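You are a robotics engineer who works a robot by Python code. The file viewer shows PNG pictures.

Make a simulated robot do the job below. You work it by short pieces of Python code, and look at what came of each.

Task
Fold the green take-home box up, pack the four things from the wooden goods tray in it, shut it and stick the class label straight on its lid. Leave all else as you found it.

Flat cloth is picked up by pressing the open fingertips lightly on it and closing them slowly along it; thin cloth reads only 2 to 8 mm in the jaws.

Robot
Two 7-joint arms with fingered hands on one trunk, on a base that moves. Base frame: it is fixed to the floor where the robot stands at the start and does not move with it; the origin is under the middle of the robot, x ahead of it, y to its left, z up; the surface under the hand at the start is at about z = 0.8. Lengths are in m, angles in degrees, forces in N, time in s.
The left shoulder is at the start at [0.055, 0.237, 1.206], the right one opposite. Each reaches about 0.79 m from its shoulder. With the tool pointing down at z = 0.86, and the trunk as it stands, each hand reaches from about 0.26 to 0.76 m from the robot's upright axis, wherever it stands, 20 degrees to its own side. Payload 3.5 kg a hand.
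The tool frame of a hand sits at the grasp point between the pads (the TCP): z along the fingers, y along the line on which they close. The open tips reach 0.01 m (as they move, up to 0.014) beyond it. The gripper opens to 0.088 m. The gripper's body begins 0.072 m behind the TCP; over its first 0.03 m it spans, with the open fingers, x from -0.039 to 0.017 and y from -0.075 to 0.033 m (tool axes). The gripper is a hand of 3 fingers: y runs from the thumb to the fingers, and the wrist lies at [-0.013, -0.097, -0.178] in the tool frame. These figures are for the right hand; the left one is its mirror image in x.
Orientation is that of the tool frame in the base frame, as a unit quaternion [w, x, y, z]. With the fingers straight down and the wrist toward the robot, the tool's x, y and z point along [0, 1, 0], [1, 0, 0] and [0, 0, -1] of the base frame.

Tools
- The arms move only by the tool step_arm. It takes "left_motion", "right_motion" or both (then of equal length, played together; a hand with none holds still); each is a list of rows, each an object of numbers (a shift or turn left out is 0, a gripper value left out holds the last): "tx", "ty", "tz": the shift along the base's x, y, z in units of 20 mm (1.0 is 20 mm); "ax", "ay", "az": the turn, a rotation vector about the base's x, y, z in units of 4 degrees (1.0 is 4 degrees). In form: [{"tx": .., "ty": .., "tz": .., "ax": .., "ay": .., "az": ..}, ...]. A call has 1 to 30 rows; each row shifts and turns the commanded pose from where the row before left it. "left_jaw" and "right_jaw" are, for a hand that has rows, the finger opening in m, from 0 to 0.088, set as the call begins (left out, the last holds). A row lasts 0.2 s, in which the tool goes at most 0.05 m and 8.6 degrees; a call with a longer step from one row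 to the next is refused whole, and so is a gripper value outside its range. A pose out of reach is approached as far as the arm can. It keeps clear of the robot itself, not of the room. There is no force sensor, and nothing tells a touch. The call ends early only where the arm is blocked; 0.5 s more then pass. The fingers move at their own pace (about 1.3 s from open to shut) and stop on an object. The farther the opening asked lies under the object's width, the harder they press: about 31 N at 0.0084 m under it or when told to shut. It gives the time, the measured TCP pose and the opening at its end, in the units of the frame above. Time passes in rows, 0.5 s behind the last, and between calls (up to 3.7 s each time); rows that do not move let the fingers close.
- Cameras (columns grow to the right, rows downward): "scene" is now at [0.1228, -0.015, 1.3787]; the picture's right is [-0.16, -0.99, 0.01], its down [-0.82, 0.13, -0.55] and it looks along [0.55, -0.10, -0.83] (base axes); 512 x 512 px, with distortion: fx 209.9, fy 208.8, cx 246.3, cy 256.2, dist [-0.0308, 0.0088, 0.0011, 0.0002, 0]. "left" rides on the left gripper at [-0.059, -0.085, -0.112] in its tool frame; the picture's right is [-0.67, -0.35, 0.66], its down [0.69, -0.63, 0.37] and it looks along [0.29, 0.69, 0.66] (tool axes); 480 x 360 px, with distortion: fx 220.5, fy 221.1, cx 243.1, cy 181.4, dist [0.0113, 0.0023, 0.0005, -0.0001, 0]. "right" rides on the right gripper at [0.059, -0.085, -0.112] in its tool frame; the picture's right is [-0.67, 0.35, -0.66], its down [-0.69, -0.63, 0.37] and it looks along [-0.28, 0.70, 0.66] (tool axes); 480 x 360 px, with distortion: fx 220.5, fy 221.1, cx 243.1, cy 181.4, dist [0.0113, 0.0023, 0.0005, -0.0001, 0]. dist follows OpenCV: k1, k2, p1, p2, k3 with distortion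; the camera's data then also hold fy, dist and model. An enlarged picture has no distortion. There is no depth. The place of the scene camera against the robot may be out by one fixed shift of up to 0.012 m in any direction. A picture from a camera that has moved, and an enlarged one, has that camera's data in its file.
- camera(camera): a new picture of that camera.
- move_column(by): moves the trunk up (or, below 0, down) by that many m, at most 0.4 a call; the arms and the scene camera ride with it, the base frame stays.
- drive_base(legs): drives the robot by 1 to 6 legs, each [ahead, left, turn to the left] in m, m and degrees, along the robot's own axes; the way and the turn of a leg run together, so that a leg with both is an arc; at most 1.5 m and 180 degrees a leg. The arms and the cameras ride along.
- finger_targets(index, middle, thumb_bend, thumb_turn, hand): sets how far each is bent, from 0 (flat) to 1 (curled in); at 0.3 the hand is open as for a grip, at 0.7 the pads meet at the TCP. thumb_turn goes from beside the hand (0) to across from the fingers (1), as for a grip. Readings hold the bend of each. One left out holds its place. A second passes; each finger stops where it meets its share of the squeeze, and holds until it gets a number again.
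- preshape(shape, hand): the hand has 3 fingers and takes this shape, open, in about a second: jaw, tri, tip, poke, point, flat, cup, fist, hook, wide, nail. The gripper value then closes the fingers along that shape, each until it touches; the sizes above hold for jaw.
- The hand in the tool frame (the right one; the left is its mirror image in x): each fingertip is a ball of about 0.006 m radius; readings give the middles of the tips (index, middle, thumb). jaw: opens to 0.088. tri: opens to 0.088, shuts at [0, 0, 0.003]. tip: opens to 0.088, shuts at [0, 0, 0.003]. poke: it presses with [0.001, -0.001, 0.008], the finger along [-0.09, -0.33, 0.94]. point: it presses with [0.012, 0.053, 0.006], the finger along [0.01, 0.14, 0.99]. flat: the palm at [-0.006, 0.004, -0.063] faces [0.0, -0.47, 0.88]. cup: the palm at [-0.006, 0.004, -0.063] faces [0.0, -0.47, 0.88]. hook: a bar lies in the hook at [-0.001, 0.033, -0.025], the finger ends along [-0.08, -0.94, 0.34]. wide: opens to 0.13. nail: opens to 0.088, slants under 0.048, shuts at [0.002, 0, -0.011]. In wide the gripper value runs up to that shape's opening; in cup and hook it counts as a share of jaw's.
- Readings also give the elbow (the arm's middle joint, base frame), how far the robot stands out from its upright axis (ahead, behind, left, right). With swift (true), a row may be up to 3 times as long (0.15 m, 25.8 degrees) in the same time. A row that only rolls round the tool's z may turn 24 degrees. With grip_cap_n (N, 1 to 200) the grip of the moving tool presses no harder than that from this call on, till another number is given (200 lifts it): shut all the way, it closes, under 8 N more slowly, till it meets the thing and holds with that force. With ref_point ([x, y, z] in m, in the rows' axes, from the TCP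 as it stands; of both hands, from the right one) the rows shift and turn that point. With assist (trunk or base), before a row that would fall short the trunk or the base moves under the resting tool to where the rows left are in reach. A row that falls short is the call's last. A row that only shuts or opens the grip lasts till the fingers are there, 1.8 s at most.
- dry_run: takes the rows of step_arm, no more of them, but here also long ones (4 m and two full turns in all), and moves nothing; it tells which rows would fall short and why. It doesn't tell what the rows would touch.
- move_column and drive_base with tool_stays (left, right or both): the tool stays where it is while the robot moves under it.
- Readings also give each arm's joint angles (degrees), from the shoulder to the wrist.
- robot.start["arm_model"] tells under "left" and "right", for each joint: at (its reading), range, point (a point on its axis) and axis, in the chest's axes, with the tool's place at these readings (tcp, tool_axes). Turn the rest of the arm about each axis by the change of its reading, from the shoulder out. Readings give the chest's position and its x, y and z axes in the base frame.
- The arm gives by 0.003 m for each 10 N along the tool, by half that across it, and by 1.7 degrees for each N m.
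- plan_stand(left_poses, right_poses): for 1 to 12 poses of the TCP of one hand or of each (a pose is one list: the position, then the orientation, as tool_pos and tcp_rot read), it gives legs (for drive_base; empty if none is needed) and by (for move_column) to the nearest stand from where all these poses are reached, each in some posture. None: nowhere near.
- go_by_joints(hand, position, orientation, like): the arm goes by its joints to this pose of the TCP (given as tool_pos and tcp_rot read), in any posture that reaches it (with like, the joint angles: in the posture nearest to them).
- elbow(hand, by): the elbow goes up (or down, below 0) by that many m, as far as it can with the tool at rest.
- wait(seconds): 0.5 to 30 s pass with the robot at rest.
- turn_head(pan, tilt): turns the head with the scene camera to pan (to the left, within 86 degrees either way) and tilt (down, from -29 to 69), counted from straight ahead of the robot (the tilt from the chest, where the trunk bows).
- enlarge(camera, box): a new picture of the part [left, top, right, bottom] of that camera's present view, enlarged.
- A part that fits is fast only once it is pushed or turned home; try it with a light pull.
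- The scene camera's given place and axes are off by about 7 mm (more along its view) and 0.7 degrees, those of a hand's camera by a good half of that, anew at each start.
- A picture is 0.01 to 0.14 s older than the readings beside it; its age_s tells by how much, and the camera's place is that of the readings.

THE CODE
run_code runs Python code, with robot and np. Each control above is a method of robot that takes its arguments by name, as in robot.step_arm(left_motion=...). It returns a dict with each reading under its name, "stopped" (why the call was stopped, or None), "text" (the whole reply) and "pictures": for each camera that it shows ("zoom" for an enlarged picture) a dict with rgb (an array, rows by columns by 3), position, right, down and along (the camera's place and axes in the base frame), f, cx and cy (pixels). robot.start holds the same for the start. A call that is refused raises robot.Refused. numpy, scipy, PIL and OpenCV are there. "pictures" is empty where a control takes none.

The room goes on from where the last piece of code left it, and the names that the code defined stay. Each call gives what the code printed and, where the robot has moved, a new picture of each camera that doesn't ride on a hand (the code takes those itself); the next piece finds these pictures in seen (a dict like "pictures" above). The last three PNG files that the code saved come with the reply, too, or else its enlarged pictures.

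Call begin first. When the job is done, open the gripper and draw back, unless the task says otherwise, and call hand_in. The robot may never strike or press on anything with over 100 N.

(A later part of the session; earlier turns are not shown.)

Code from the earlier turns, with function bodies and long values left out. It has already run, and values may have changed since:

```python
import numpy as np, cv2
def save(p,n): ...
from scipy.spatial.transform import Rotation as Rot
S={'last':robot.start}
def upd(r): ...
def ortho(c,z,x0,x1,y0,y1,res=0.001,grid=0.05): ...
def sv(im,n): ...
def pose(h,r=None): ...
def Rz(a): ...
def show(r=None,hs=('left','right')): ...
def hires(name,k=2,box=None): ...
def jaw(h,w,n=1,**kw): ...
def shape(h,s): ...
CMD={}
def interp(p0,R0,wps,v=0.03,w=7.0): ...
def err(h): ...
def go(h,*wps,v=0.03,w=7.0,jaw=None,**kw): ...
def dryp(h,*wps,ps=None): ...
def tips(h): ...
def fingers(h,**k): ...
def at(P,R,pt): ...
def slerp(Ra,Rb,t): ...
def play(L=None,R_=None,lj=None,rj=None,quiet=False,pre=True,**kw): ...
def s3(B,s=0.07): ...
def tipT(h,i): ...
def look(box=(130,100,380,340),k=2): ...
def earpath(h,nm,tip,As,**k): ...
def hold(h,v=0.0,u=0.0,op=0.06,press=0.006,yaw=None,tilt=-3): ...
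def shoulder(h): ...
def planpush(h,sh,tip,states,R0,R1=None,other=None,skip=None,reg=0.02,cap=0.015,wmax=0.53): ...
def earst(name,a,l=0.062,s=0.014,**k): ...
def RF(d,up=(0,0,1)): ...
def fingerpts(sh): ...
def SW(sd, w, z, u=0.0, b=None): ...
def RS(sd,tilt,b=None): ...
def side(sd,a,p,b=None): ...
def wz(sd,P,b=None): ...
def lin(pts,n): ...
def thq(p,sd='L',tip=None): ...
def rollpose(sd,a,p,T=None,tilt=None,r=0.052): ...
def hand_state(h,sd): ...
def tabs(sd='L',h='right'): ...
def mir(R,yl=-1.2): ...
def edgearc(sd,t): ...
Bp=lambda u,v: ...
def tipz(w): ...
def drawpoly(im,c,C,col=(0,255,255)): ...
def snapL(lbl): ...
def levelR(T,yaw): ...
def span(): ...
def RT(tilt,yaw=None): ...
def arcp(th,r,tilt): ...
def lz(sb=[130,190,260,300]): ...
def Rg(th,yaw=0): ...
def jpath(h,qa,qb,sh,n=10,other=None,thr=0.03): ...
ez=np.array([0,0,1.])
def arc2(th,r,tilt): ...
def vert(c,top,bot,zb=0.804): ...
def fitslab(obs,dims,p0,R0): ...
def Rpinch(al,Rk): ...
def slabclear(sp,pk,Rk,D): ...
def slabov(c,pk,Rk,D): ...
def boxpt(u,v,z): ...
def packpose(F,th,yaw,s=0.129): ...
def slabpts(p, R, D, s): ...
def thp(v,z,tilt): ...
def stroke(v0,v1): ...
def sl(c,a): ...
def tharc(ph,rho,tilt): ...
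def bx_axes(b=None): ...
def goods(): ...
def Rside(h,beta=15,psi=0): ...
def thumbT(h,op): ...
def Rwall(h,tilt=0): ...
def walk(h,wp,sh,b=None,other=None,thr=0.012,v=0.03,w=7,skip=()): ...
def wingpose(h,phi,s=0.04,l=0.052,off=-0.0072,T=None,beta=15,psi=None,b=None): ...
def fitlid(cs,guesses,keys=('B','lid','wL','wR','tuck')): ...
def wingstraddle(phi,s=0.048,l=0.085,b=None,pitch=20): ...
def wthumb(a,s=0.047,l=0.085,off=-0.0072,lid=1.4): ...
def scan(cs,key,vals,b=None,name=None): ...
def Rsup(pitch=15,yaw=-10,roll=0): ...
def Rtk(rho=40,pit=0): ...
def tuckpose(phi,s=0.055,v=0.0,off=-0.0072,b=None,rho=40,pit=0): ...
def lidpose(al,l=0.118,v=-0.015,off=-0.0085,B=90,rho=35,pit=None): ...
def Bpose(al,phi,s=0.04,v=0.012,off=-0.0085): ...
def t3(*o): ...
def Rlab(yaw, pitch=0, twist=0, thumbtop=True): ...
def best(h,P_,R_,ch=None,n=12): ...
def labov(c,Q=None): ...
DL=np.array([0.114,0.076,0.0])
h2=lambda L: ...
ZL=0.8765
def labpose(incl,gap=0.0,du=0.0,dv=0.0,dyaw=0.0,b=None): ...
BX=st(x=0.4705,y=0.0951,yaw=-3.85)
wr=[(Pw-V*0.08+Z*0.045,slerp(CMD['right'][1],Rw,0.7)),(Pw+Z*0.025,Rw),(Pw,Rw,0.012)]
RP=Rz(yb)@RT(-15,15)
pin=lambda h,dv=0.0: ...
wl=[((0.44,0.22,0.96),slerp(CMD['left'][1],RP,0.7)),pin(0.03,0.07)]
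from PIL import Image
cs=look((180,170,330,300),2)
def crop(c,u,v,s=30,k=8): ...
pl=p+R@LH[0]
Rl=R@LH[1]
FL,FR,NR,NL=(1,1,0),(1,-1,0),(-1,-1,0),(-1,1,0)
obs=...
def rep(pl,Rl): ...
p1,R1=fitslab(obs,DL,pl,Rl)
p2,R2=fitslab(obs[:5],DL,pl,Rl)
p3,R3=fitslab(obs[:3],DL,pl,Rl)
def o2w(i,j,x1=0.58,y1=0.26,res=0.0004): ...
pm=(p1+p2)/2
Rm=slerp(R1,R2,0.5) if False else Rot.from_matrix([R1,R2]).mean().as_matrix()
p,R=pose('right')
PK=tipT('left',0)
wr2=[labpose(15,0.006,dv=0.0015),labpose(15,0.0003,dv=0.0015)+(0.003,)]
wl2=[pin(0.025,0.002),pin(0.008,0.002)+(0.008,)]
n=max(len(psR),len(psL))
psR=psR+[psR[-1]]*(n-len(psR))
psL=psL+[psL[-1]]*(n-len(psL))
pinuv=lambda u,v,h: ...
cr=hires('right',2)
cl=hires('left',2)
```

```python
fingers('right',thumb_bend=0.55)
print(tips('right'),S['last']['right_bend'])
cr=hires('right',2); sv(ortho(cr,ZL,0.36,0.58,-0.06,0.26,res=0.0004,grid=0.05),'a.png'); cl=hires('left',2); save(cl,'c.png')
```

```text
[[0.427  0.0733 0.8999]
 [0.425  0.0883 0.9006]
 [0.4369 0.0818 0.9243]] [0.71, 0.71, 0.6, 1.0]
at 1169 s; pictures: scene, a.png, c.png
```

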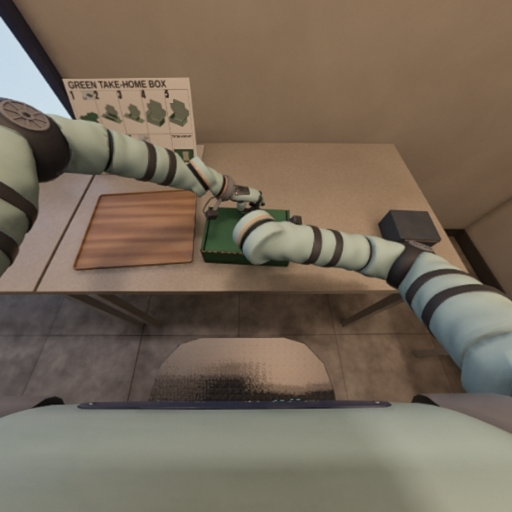

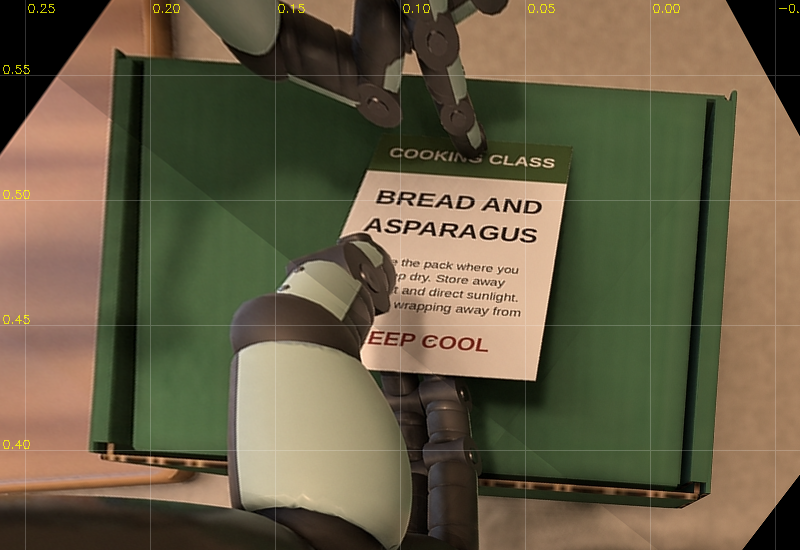

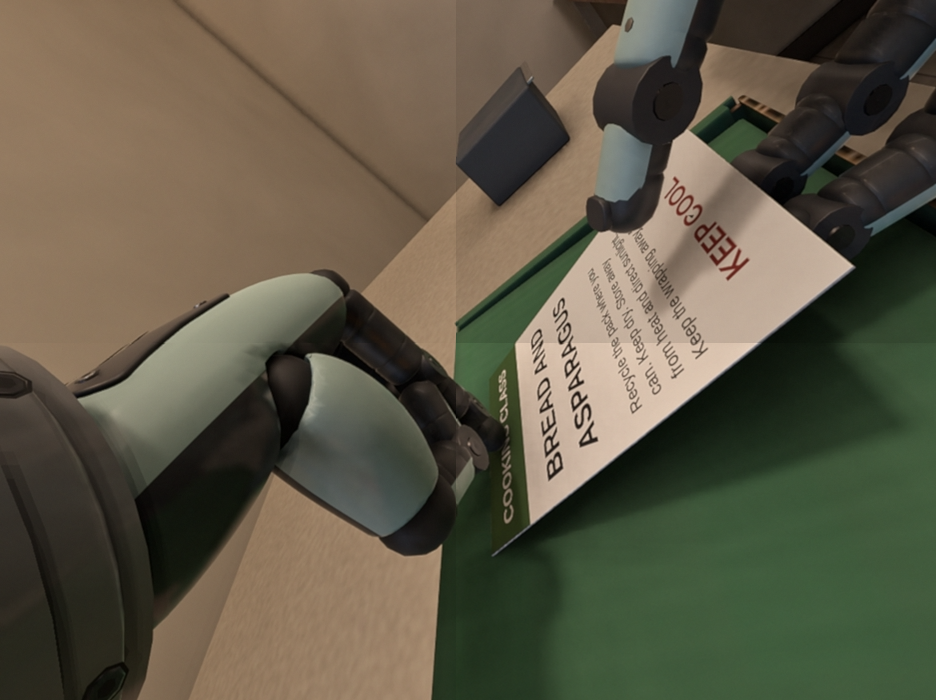

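```python
p,R=CMD['right']; Ub=Rz(BX['yaw'])[:,0]
w_=[(p-Ub*0.016-ez*0.001,R,0.002),(p-Ub*0.032-ez*0.001,R,0.003)]
print(dryp('right',*w_))
go('right',*w_)
print(err('left'),tips('left')[0])
cr=hires('right',2); sv(ortho(cr,ZL,0.36,0.58,-0.06,0.26,res=0.0004,grid=0.05),'a.png'); cl=hires('left',2); save(cl,'c.png')
```

```text
every row is in reach
right at [0.394  0.08   0.9054] err mm [ 0.9 -2.7  0.2] deg [-0.2 -0.2 -0.1] op 0.0116
(array([ 0.    , -0.001 , -0.0003]), array([ 0.1078,  0.2787, -0.1357])) [0.517  0.0692 0.8792]
at 1172 s; pictures: scene, a.png, c.png
```

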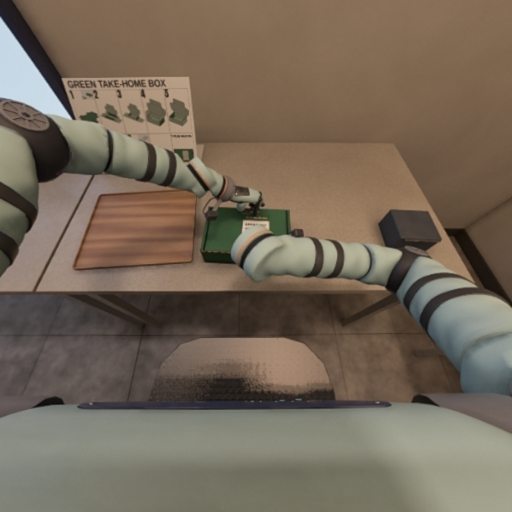

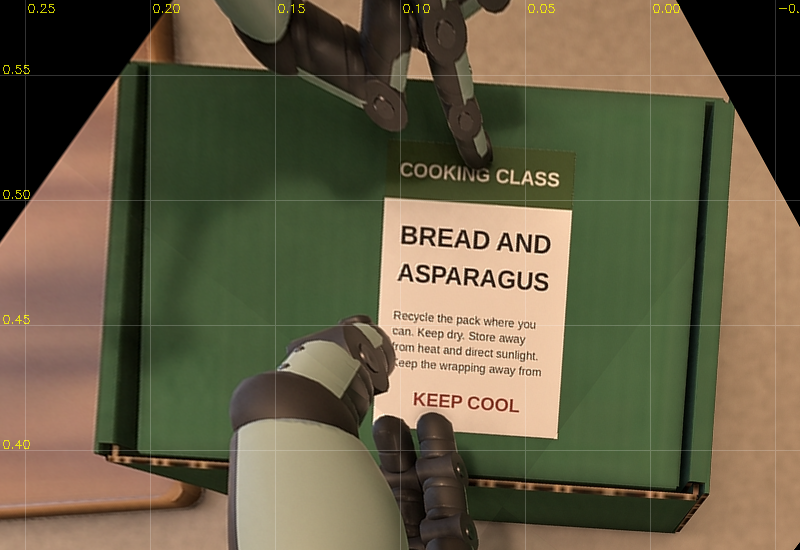

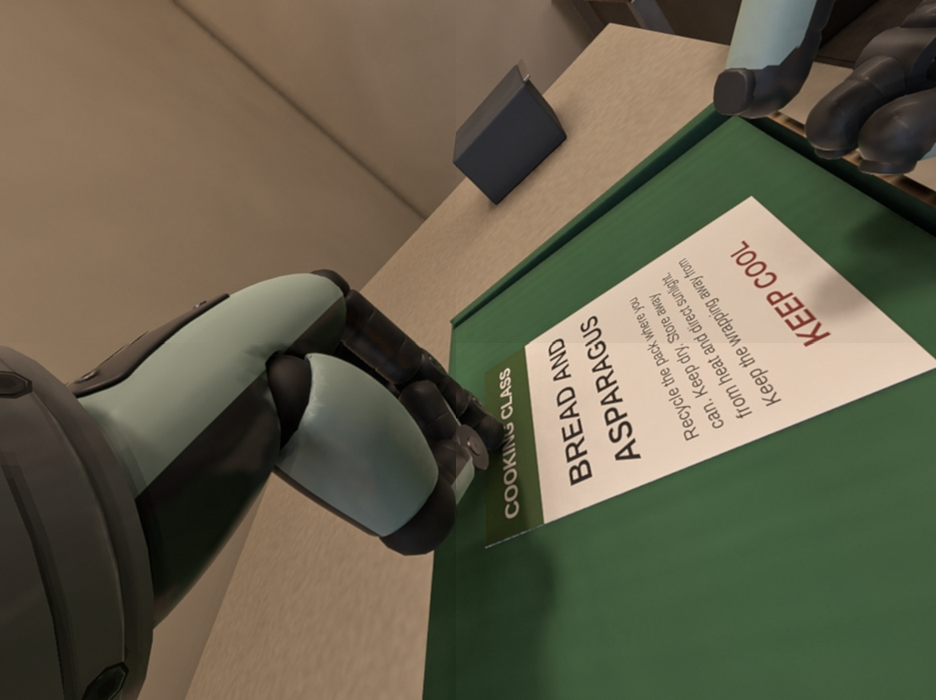

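```python
p,R=CMD['right']
w_=[(p+ez*0.04,R,0.015),(np.array([0.42,-0.06,0.98]),wr[0][1]),(np.array([0.433,-0.14,0.99]),wr[0][1])]
print(dryp('right',*w_))
go('right',*w_)
cs=look((190,180,320,280)); sv(ortho(cs,0.876,0.36,0.58,-0.06,0.26,res=0.00025,grid=0),'a.png'); print(err('left'),tips('left')[0])
```

```text
every row is in reach
right at [ 0.4334 -0.1411  0.9893] err mm [ 0.4 -1.1 -0.7] deg [-0.   0.3 -0. ] op 0.0116
(array([ 0.0006, -0.001 ,  0.    ]), array([ 0.2187,  0.3039, -0.1361])) [0.519  0.0687 0.8793]
at 1175 s; pictures: scene, a.png
```

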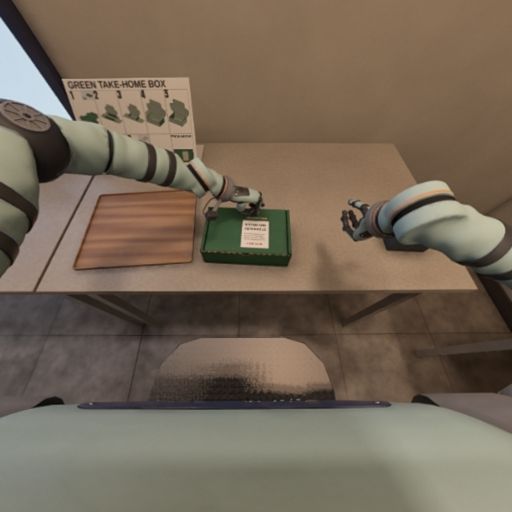

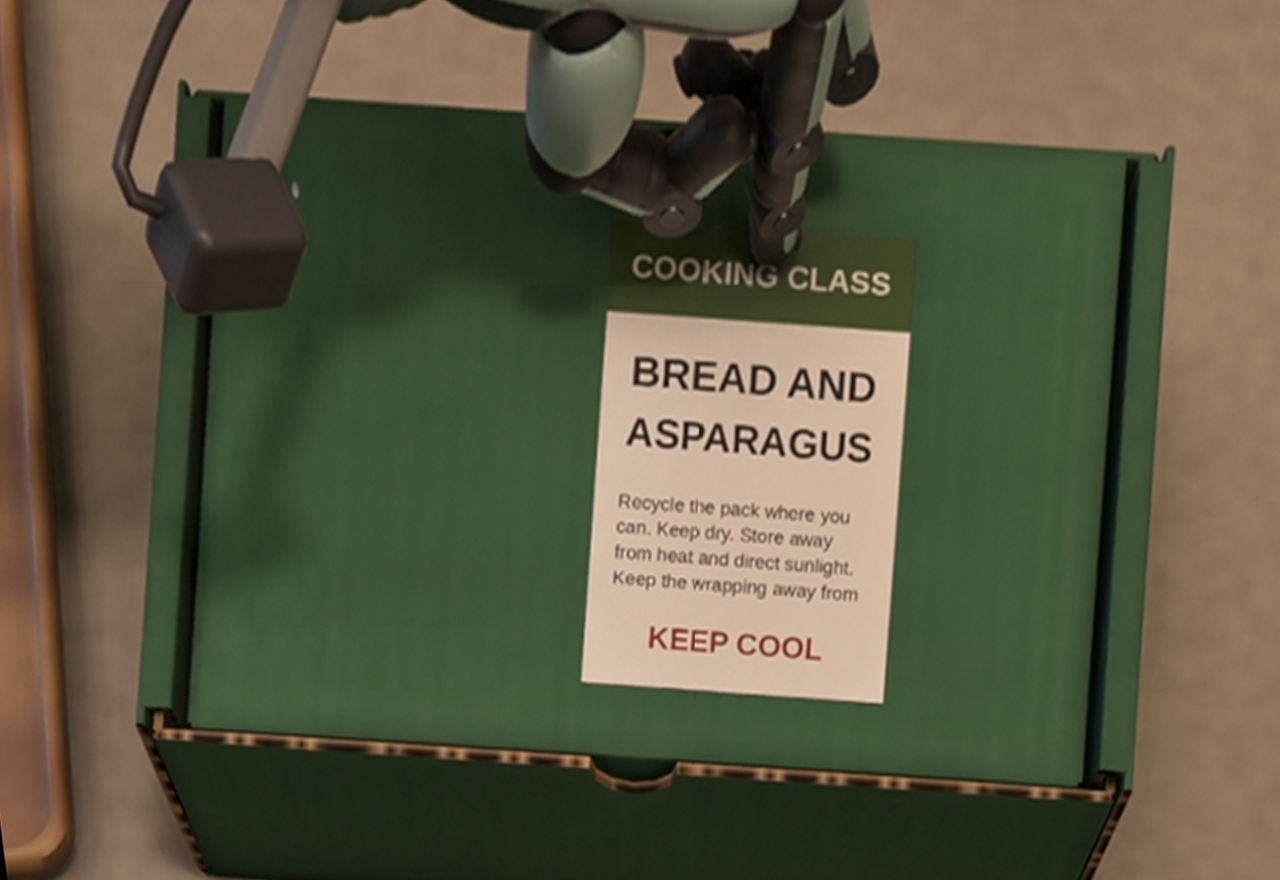

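```python
def press(u,v,target=0.004,zmin=0.862,h0=0.006):
    p,R=CMD['left']
    up=np.array([p[0],p[1],max(p[2],pinuv(u,v,h0)[0][2])])
    go('left',(up,R,0.006),pinuv(u,v,h0)+(0.015,),pinuv(u,v,-0.004)+(0.004,),quiet=True)
    h=-0.004
    for i in range(6):
        e=err('left')[0]; 
        if e[2]>=target-0.0006: break
        h-=min(0.004,max(0.0015,target-e[2]+0.0005))
        if ZL+0.0075+h<zmin: print('zmin'); break
        go('left',pinuv(u,v,h)+(0.002,),quiet=True)
    e=err('left')[0]
    print('press',u,v,'h',round(h,4),'err mm',(e*1000).round(1),'tip',tips('left')[0].round(4),tipT('left',0))
U0,V0=-0.003,-0.022
press(U0,V0)
cs=look((190,180,320,280)); sv(ortho(cs,0.876,0.36,0.58,-0.06,0.26,res=0.0003,grid=0),'a.png'); save(hires('left',2),'b.png')
```

```text
press -0.003 -0.022 h -0.0089 err mm [-0.   1.2  4. ] tip [0.4663 0.0744 0.8799] [-0.0019 -0.0002  0.0019]
at 1179 s; pictures: scene, a.png, b.png
```

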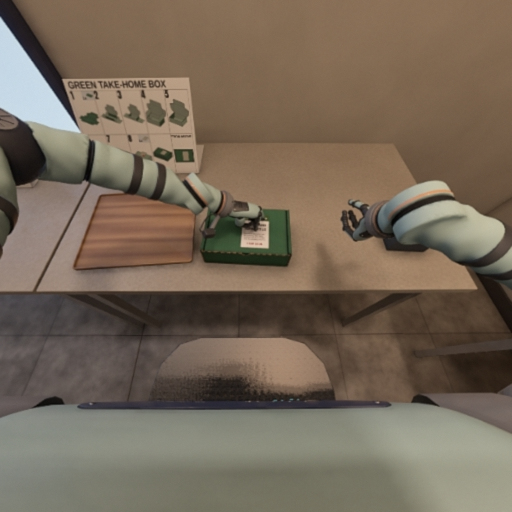

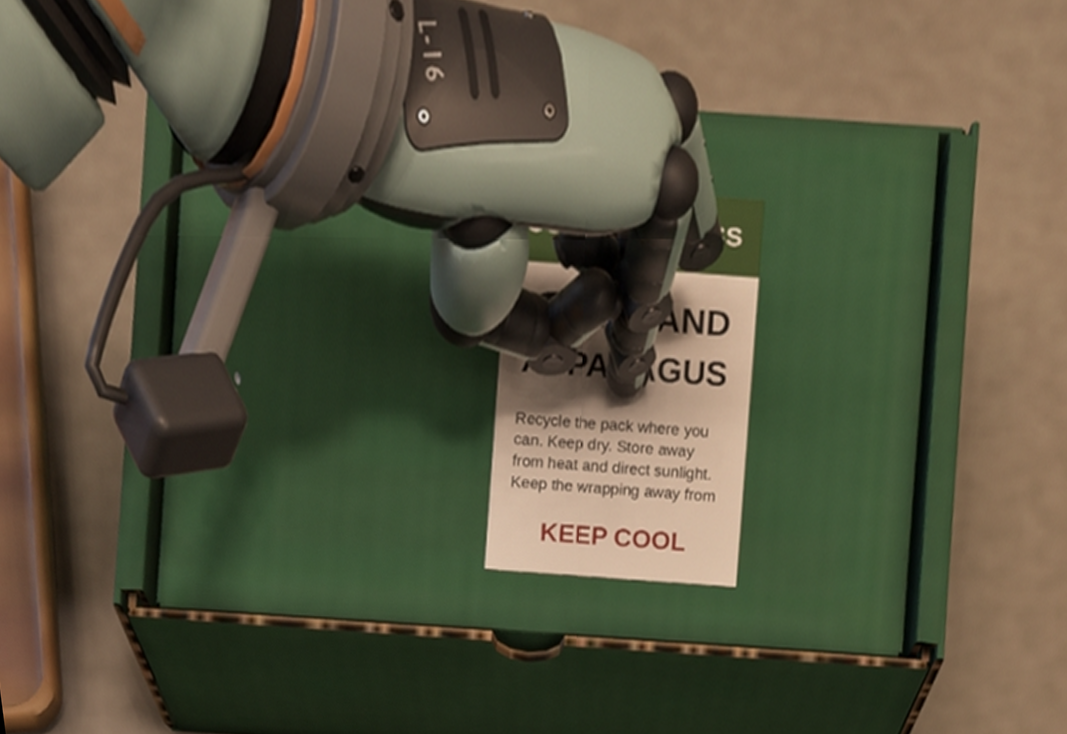

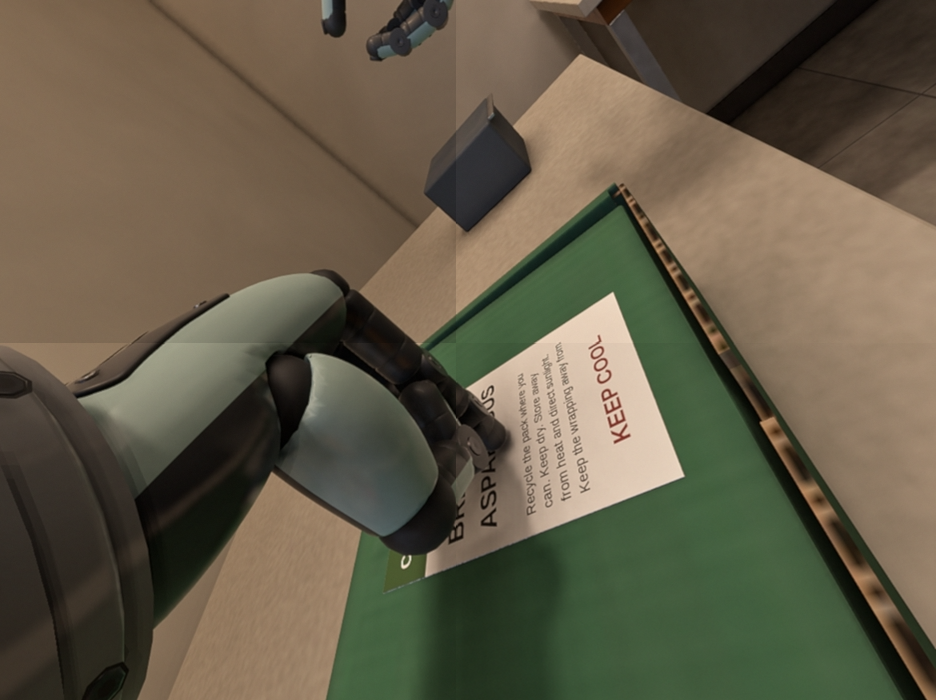

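```python
upd(robot.wait(seconds=1.0))
for du,dv in [(0.044,0.026),(0.044,0.0),(0.044,-0.026),(0.0,-0.026),(-0.044,-0.026),(-0.044,0.0),(-0.044,0.026),(0.0,0.026)]:
    press(U0+du,V0+dv,target=0.0045)
    upd(robot.wait(seconds=0.5))
cs=look((190,180,320,280)); sv(ortho(cs,0.876,0.36,0.58,-0.06,0.26,res=0.0003,grid=0),'a.png'); save(hires('left',2),'b.png')
```

```text
press 0.040999999999999995 0.004 h -0.008 err mm [1.4 0.5 4.7] tip [0.5132 0.0963 0.88  ] [-0.0021 -0.0002  0.0035]
press 0.040999999999999995 -0.022 h -0.009 err mm [-1.   1.1  4.8] tip [0.5093 0.0705 0.8796] [-0.002   0.0004  0.0031]
press 0.040999999999999995 -0.048 h -0.0077 err mm [ 0.8 -0.7  4.4] tip [0.5094 0.0428 0.8805] [-0.002   0.0004  0.0031]
press -0.003 -0.048 h -0.0105 err mm [-0.6 -0.1  5.2] tip [0.4644 0.0469 0.8793] [-0.0016  0.0001  0.0022]
press -0.047 -0.048 h -0.0111 err mm [-0.1  0.7  4. ] tip [0.4207 0.0502 0.8771] [-0.002   0.0003  0.0027]
press -0.047 -0.022 h -0.0111 err mm [ 0.6 -0.2  4.7] tip [0.4231 0.0745 0.8774] [-0.0022  0.001   0.0033]
press -0.047 0.004 h -0.0118 err mm [-0.4  0.9  4.9] tip [0.4238 0.1021 0.8768] [-0.0021  0.0004  0.0032]
press -0.003 0.004 h -0.0089 err mm [-0.1  1.1  4.8] tip [0.4685 0.0991 0.8802] [-0.0016  0.0009  0.0027]
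at 1213 s; pictures: scene, a.png, b.png
```

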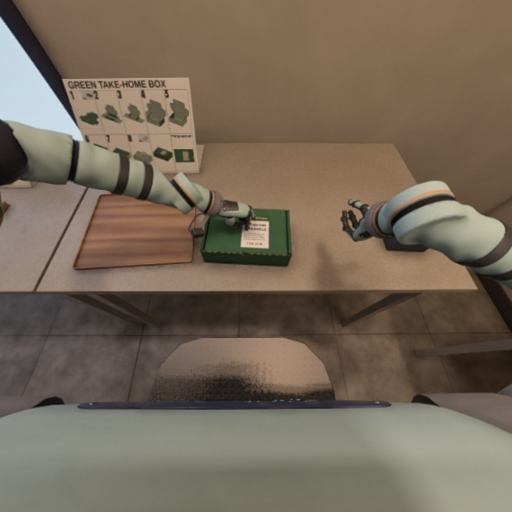

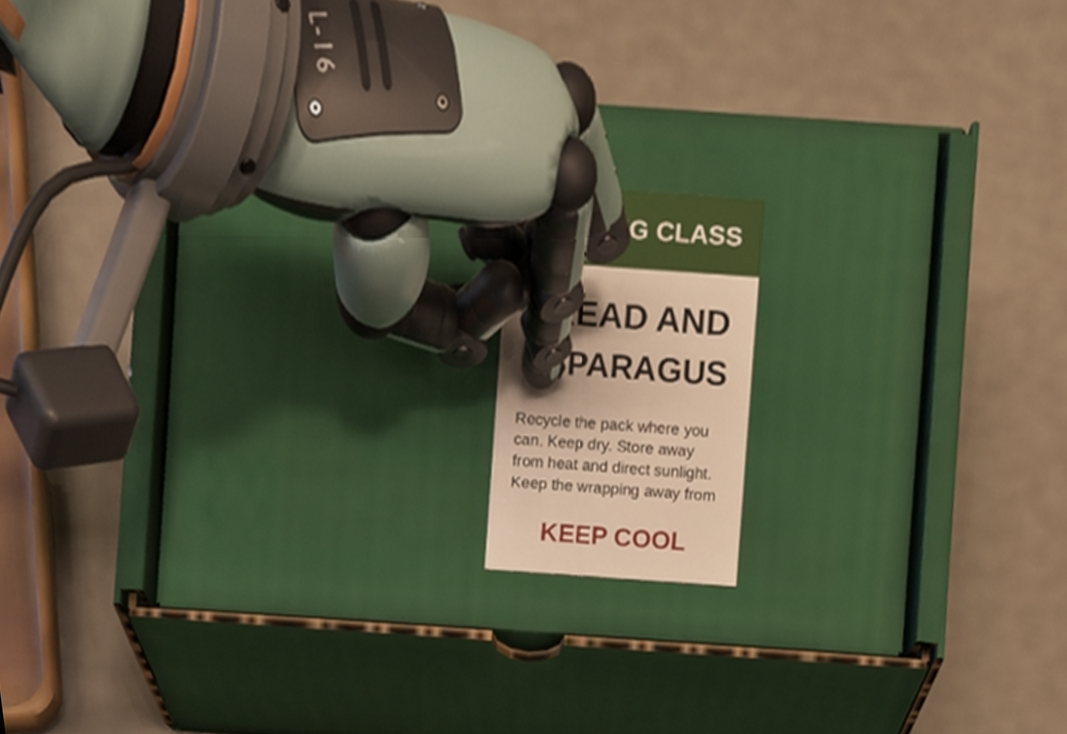

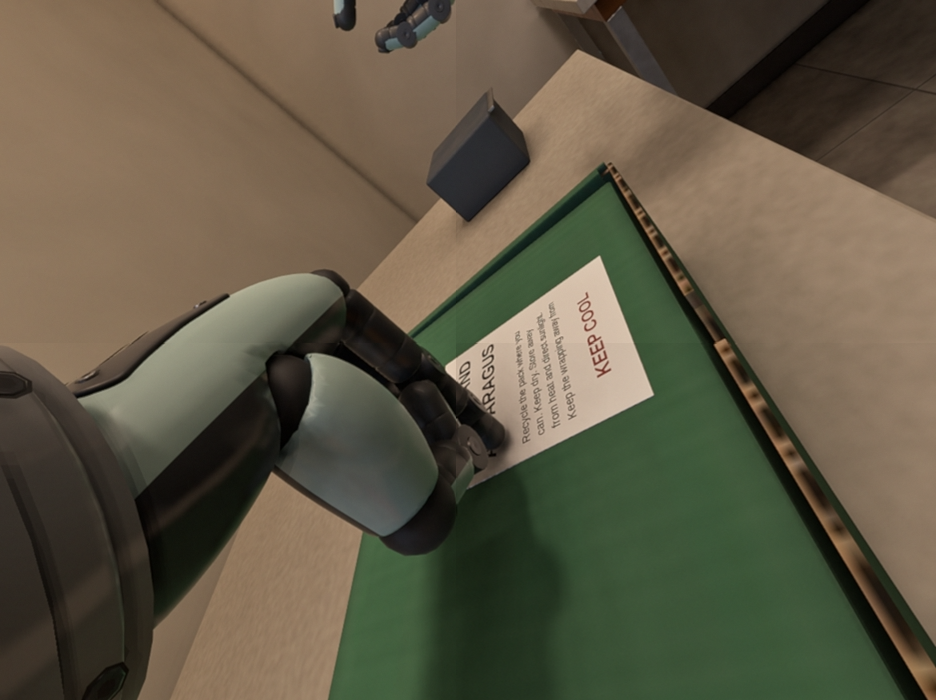

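```python
def wcorners(c):
    im=ortho(c,0.876,0.36,0.58,-0.06,0.26,res=0.00025,grid=0)
    return im
p,R=CMD['left']
go('left',(p+ez*0.02,R,0.006),pinuv(0.0,0.09,0.07)+(0.02,),quiet=True)
before=wcorners(look((190,180,320,280)))
go('left',pinuv(U0-0.004,V0,0.02)+(0.02,),quiet=True)
press(U0-0.004,V0,target=0.002)
p,R=CMD['left']; Ub=Rz(BX['yaw'])[:,0]
t0=tips('left')[0]
go('left',(p+Ub*0.009,R,0.002)); print(t0,tips('left')[0])
p,R=CMD['left']
go('left',(p+ez*0.02,R,0.006),pinuv(0.0,0.09,0.07)+(0.02,),quiet=True)
after=wcorners(look((190,180,320,280)))
sv(after,'a.png'); sv(np.clip(128+2*(after.astype(int)-before.astype(int)),0,255).astype(np.uint8),'b.png')
g=lambda im:cv2.cvtColor(im,cv2.COLOR_RGB2GRAY).astype(np.float32)
for nm,sl in (('label',np.s_[470:700,600:900]),('box',np.s_[640:860,1000:1220])):
    print(nm,cv2.phaseCorrelate(g(before)[sl],g(after)[sl]))
```

```text
press -0.007 -0.022 h -0.004 err mm [-0.1  0.7  2.5] tip [0.462  0.0737 0.882 ] [-0.0022 -0.0001  0.0033]
left at [0.4728 0.0727 0.8849] err mm [-0.4 -0.9  2.2] deg [ 0.2  0.1 -0.1] op 0.0002
[0.462  0.0737 0.882 ] [0.4708 0.0715 0.8817]
label ((0.47358406856699276, 0.274520543290663), 1.0097470014360217)
box ((0.7811140812883224, 0.6656438155370239), 0.9482366423430266)
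at 1222 s; pictures: scene, a.png, b.png
```

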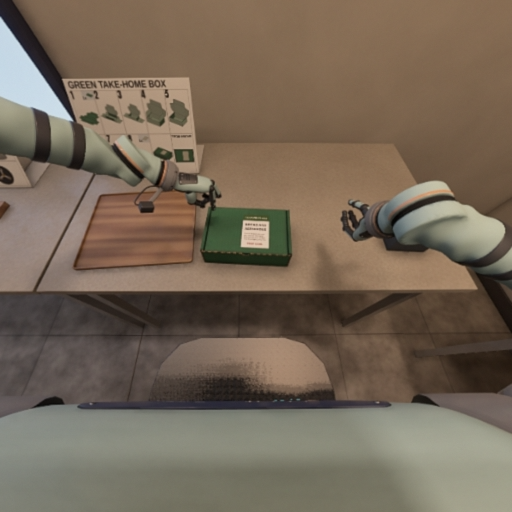

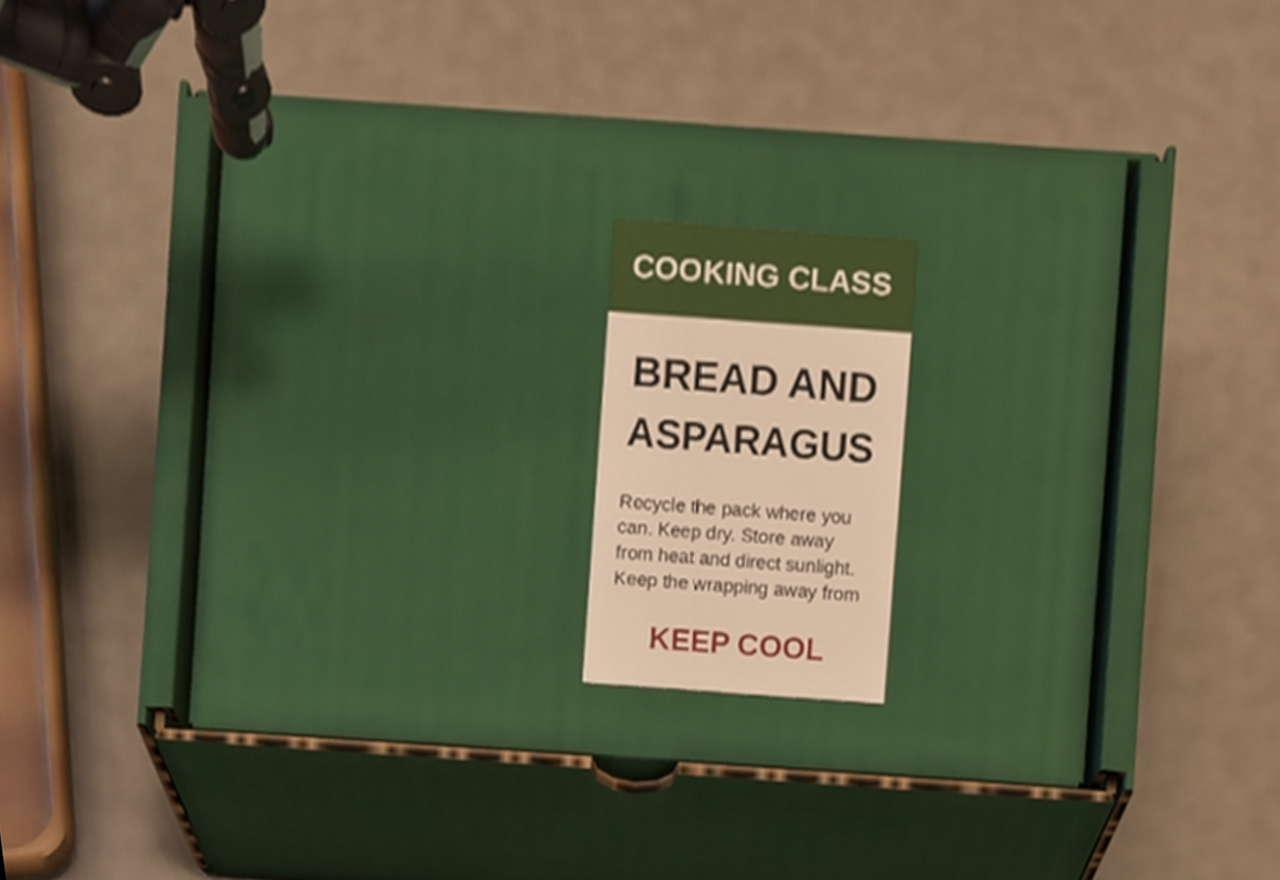

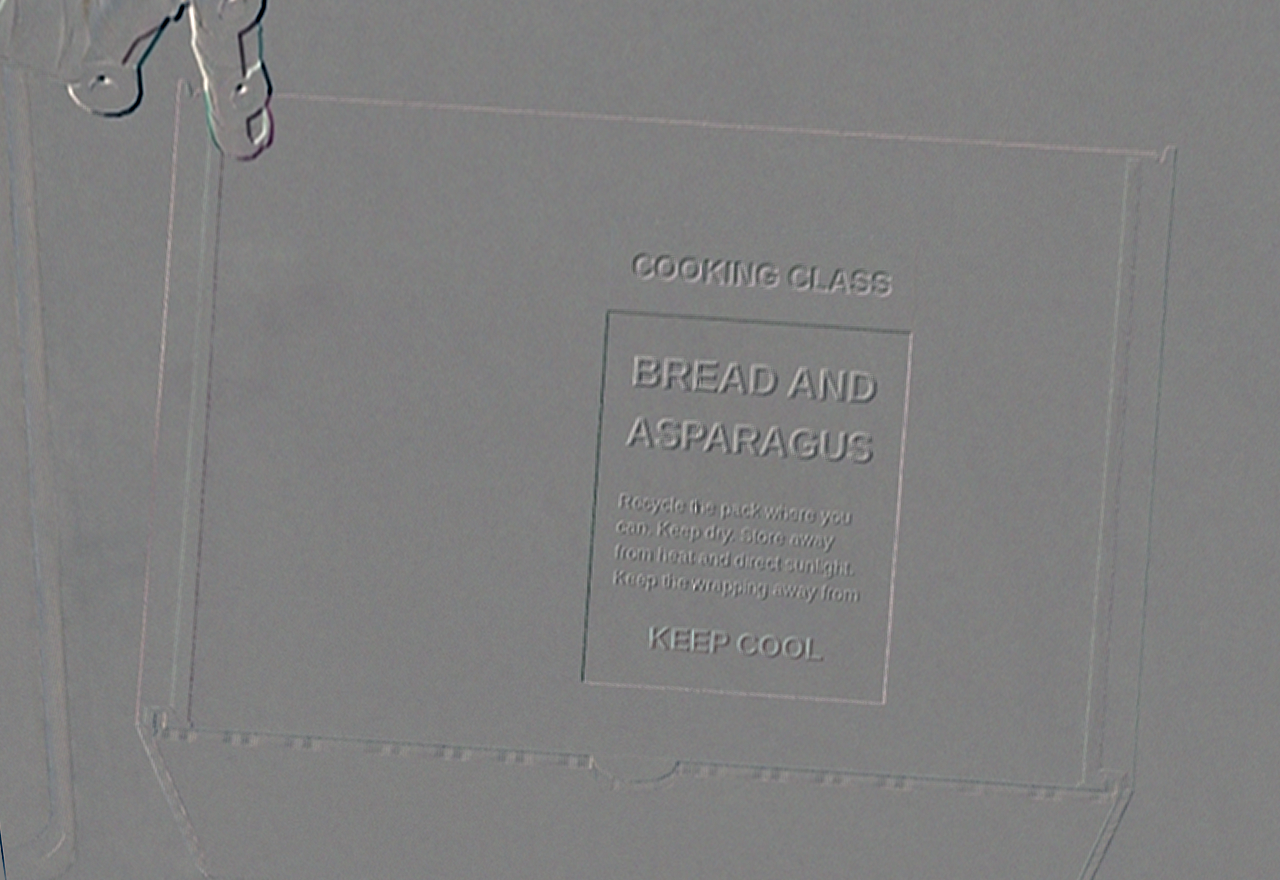

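```python
before=after
go('left',pinuv(U0-0.004,V0,0.02)+(0.02,),quiet=True)
press(U0-0.004,V0,target=0.005)
upd(robot.wait(seconds=1.5))
p,R=CMD['left']; Ub=Rz(BX['yaw'])[:,0]
t0=tips('left')[0]
go('left',(p+Ub*0.009,R,0.0015)); print(t0,tips('left')[0])
p,R=CMD['left']
go('left',(p+ez*0.025,R,0.006),pinuv(0.0,0.09,0.07)+(0.02,),quiet=True)
after=wcorners(look((190,180,320,280)))
sv(after,'a.png')
for nm,sl in (('label',np.s_[470:700,600:900]),('box',np.s_[640:860,1000:1220])):
    print(nm,cv2.phaseCorrelate(g(before)[sl],g(after)[sl]))
```

```text
press -0.007 -0.022 h -0.011 err mm [ 0.4 -0.3  5.4] tip [0.4626 0.0727 0.8779] [-0.0022 -0.0001  0.0033]
left at [0.4703 0.0732 0.881 ] err mm [-2.9 -0.3  5.3] deg [-0.   0.3 -0. ] op 0.0002
[0.4626 0.0727 0.8779] [0.4676 0.0721 0.8796]
label ((-0.4716525849937341, -0.39987113964043886), 1.0174037030537924)
box ((0.2165291285185731, 0.274723339876104), 0.94180280181508)
at 1233 s; pictures: scene, a.png
```

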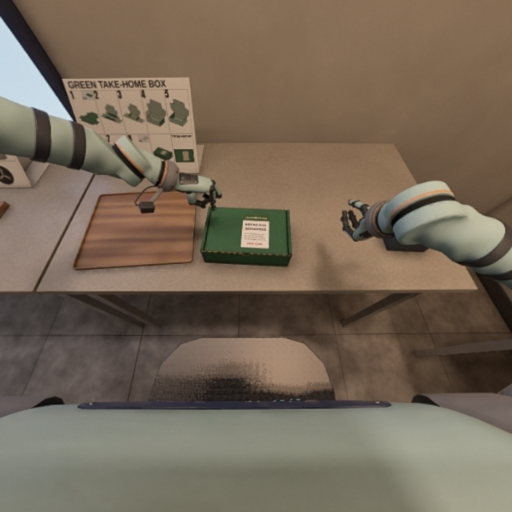

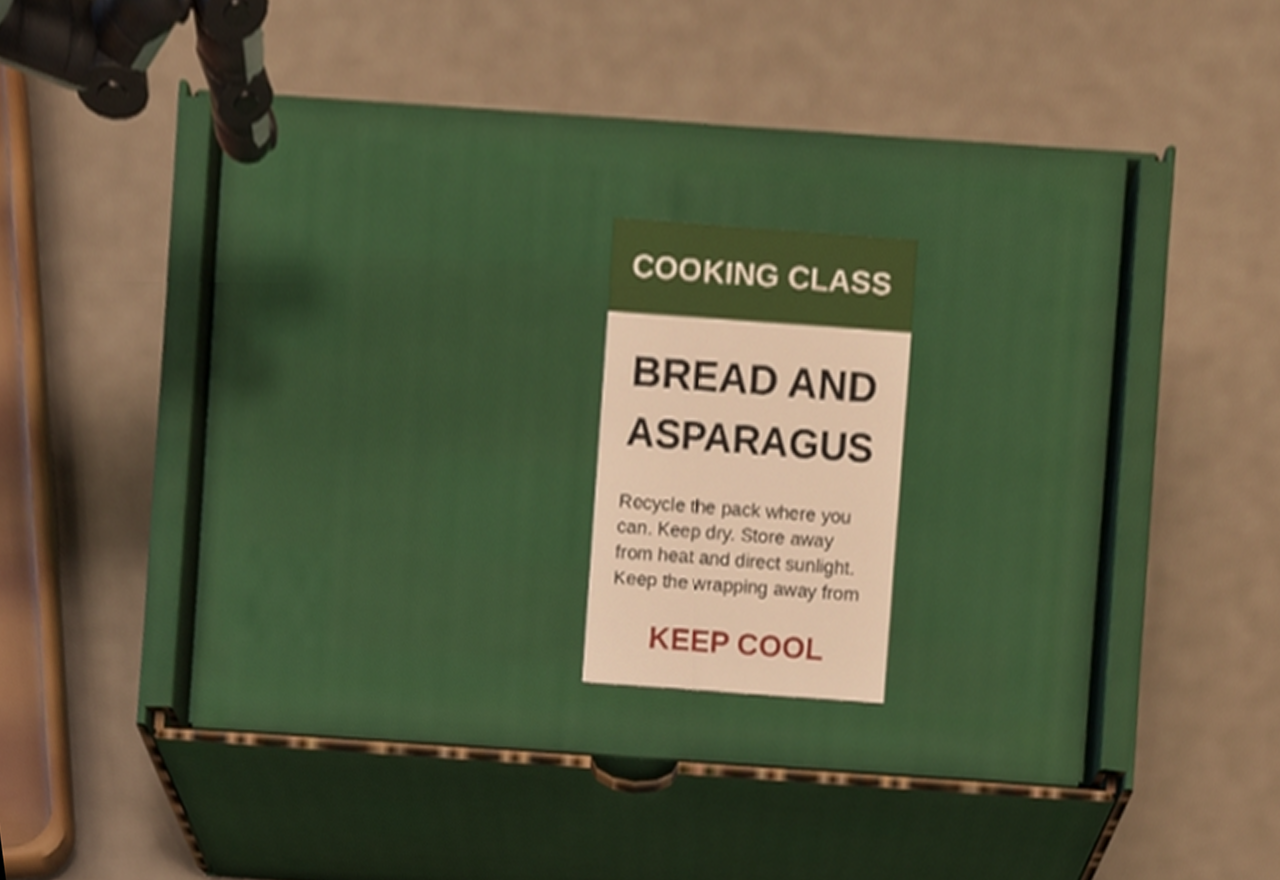

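```python
p,R=CMD['left']
wl_=[(p+np.array([-0.02,0.05,0.06]),R),(np.array([0.38,0.34,1.04]),wl[0][1])]
print(dryp('left',*wl_)); go('left',*wl_)
p,R=CMD['right']
wr_=[(np.array([0.42,-0.17,1.04]),R)]
print(dryp('right',*wr_)); go('right',*wr_)
shape('left','jaw'); shape('right','jaw')
jaw('left',0.088); jaw('right',0.088)
upd(robot.wait(seconds=8)); show()
c=look((30,60,480,320),3); save(c,'a.png')
cs=look((190,180,320,280)); save(cs,'b.png')
s0=robot.start['pictures']['scene']; Image.fromarray(cv2.resize(s0['rgb'],(1024,1024),interpolation=cv2.INTER_CUBIC)).save('c.png')
```

```text
every row is in reach
left at [0.3805 0.3419 1.0444] err mm [0.5 1.9 4.4] deg [ 0.2 -0.2 -0.2] op 0.0002
every row is in reach
right at [ 0.4214 -0.1703  1.0413] err mm [ 1.4 -0.3  1.3] deg [-0.1  0.2 -0.2] op 0.0116
left [0.3795 0.3402 1.0439] z [ 0.074 -0.323 -0.944] y [ 0.195 -0.923  0.331] open 0.0865 jaw elb [0.136 0.619 1.308] j [114.0, 97.4, -126.2, 120.3, -23.0, 41.7, 77.4]
right [ 0.4214 -0.1702  1.0411] z [ 0.94   0.089 -0.33 ] y [-0.33  -0.004 -0.944] open 0.0807 jaw elb [ 0.131 -0.41   1.148] j [29.2, 79.2, -19.0, 141.4, 88.4, -95.7, -92.1]
t 1249.3 stopped None chest [-0.0096  0.1126  1.194 ]
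at 1256 s; pictures: scene, a.png, b.png, c.png
```

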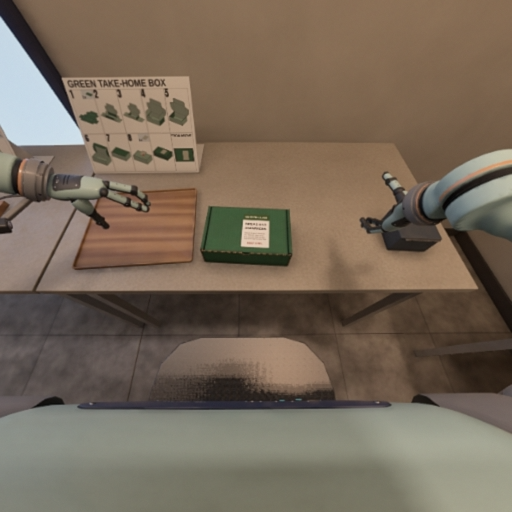

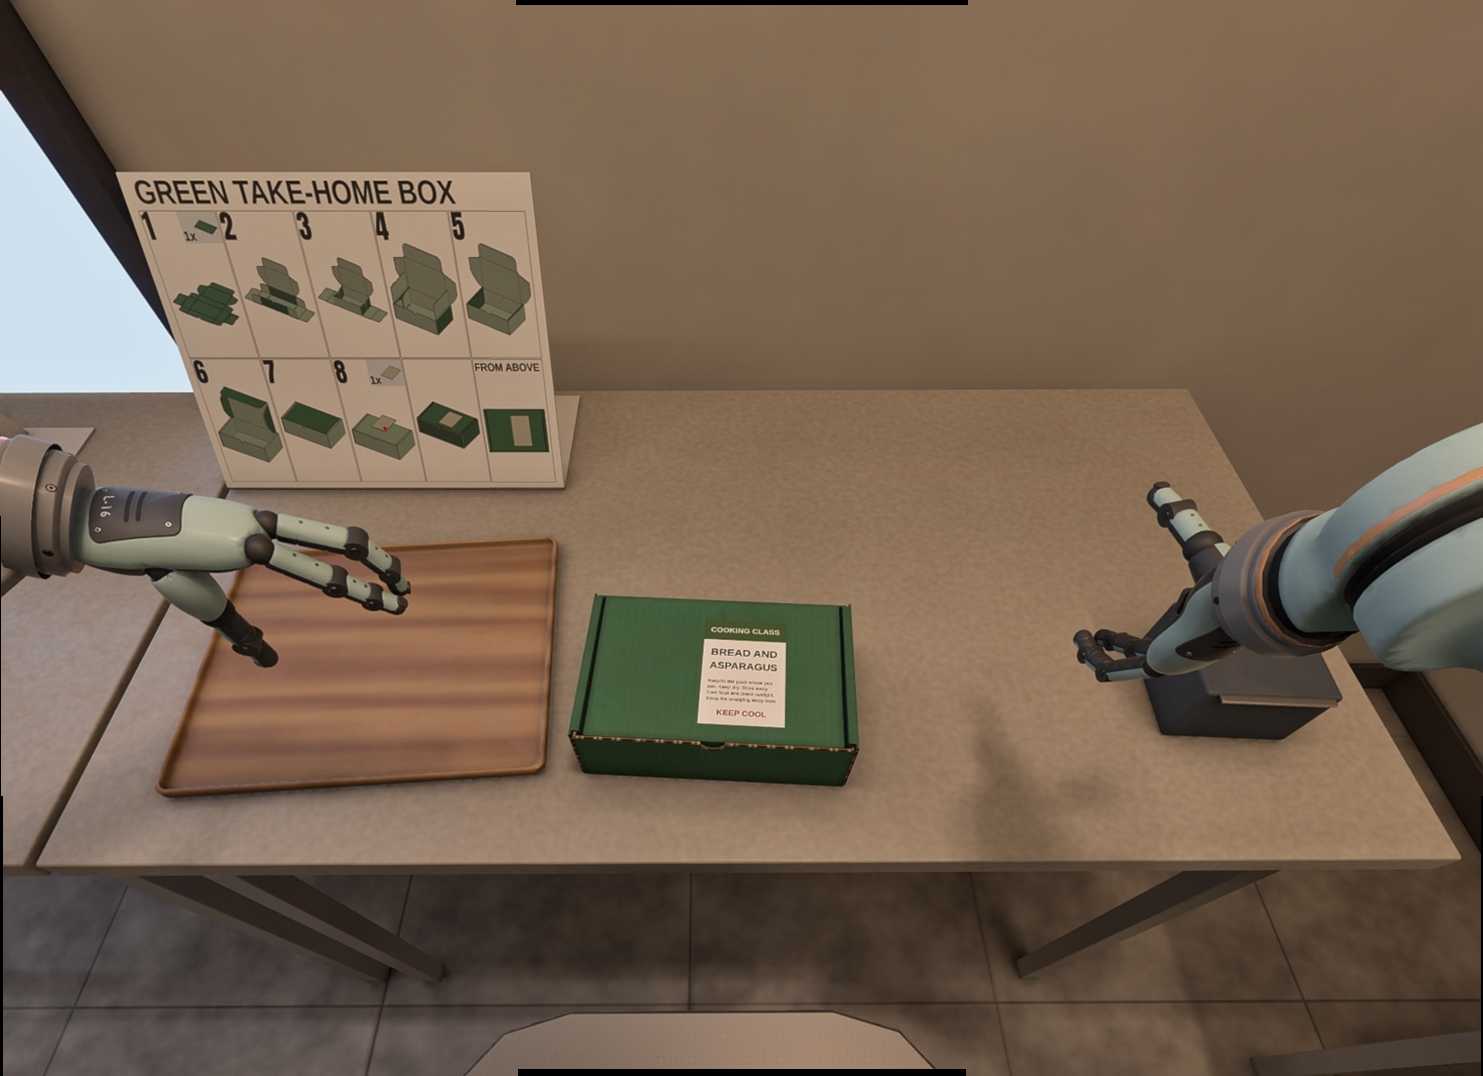

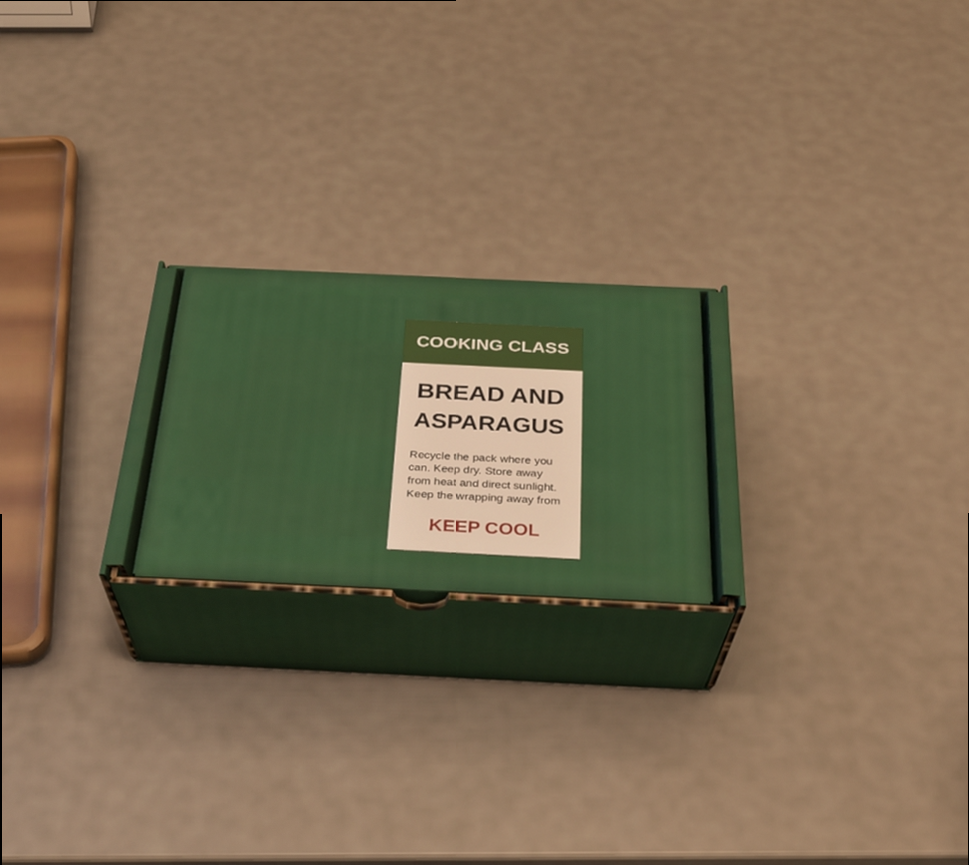

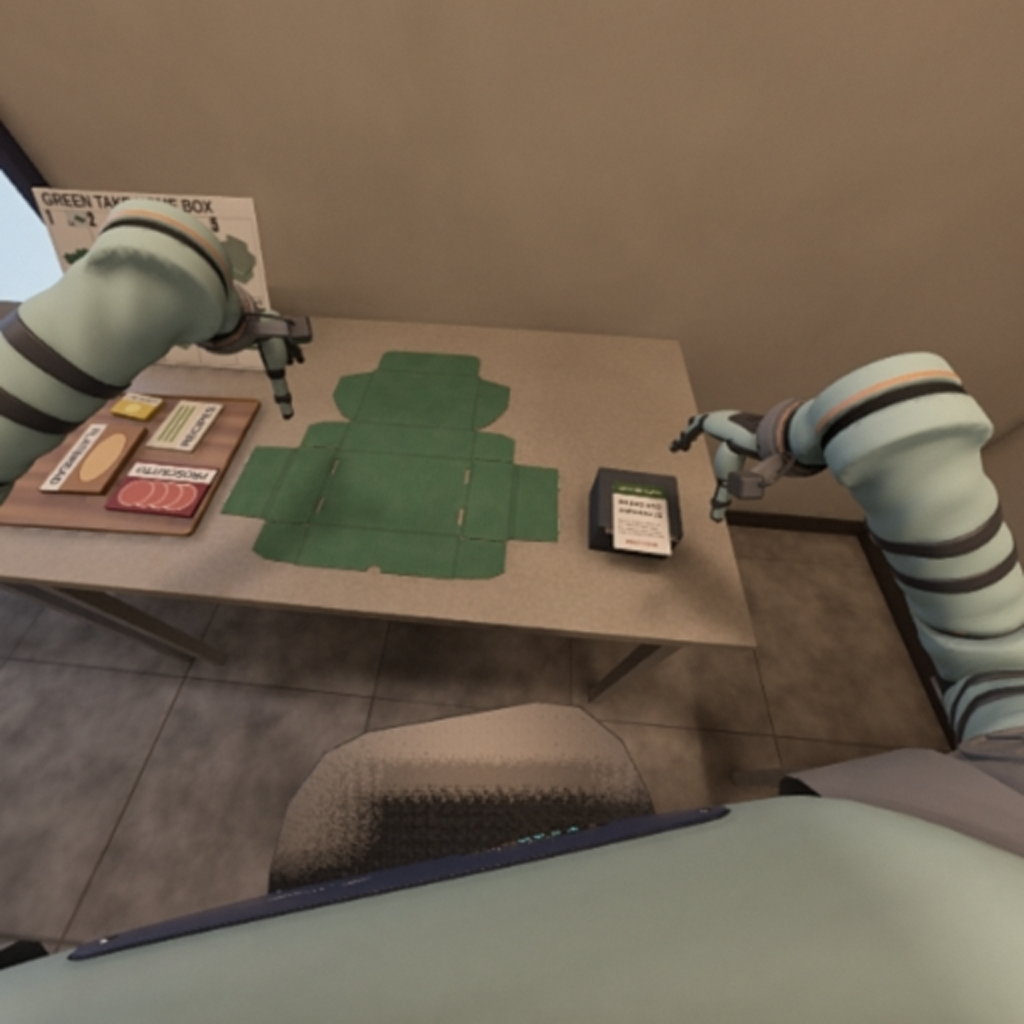

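Request:
hand_in()

```text
Handed in.
```

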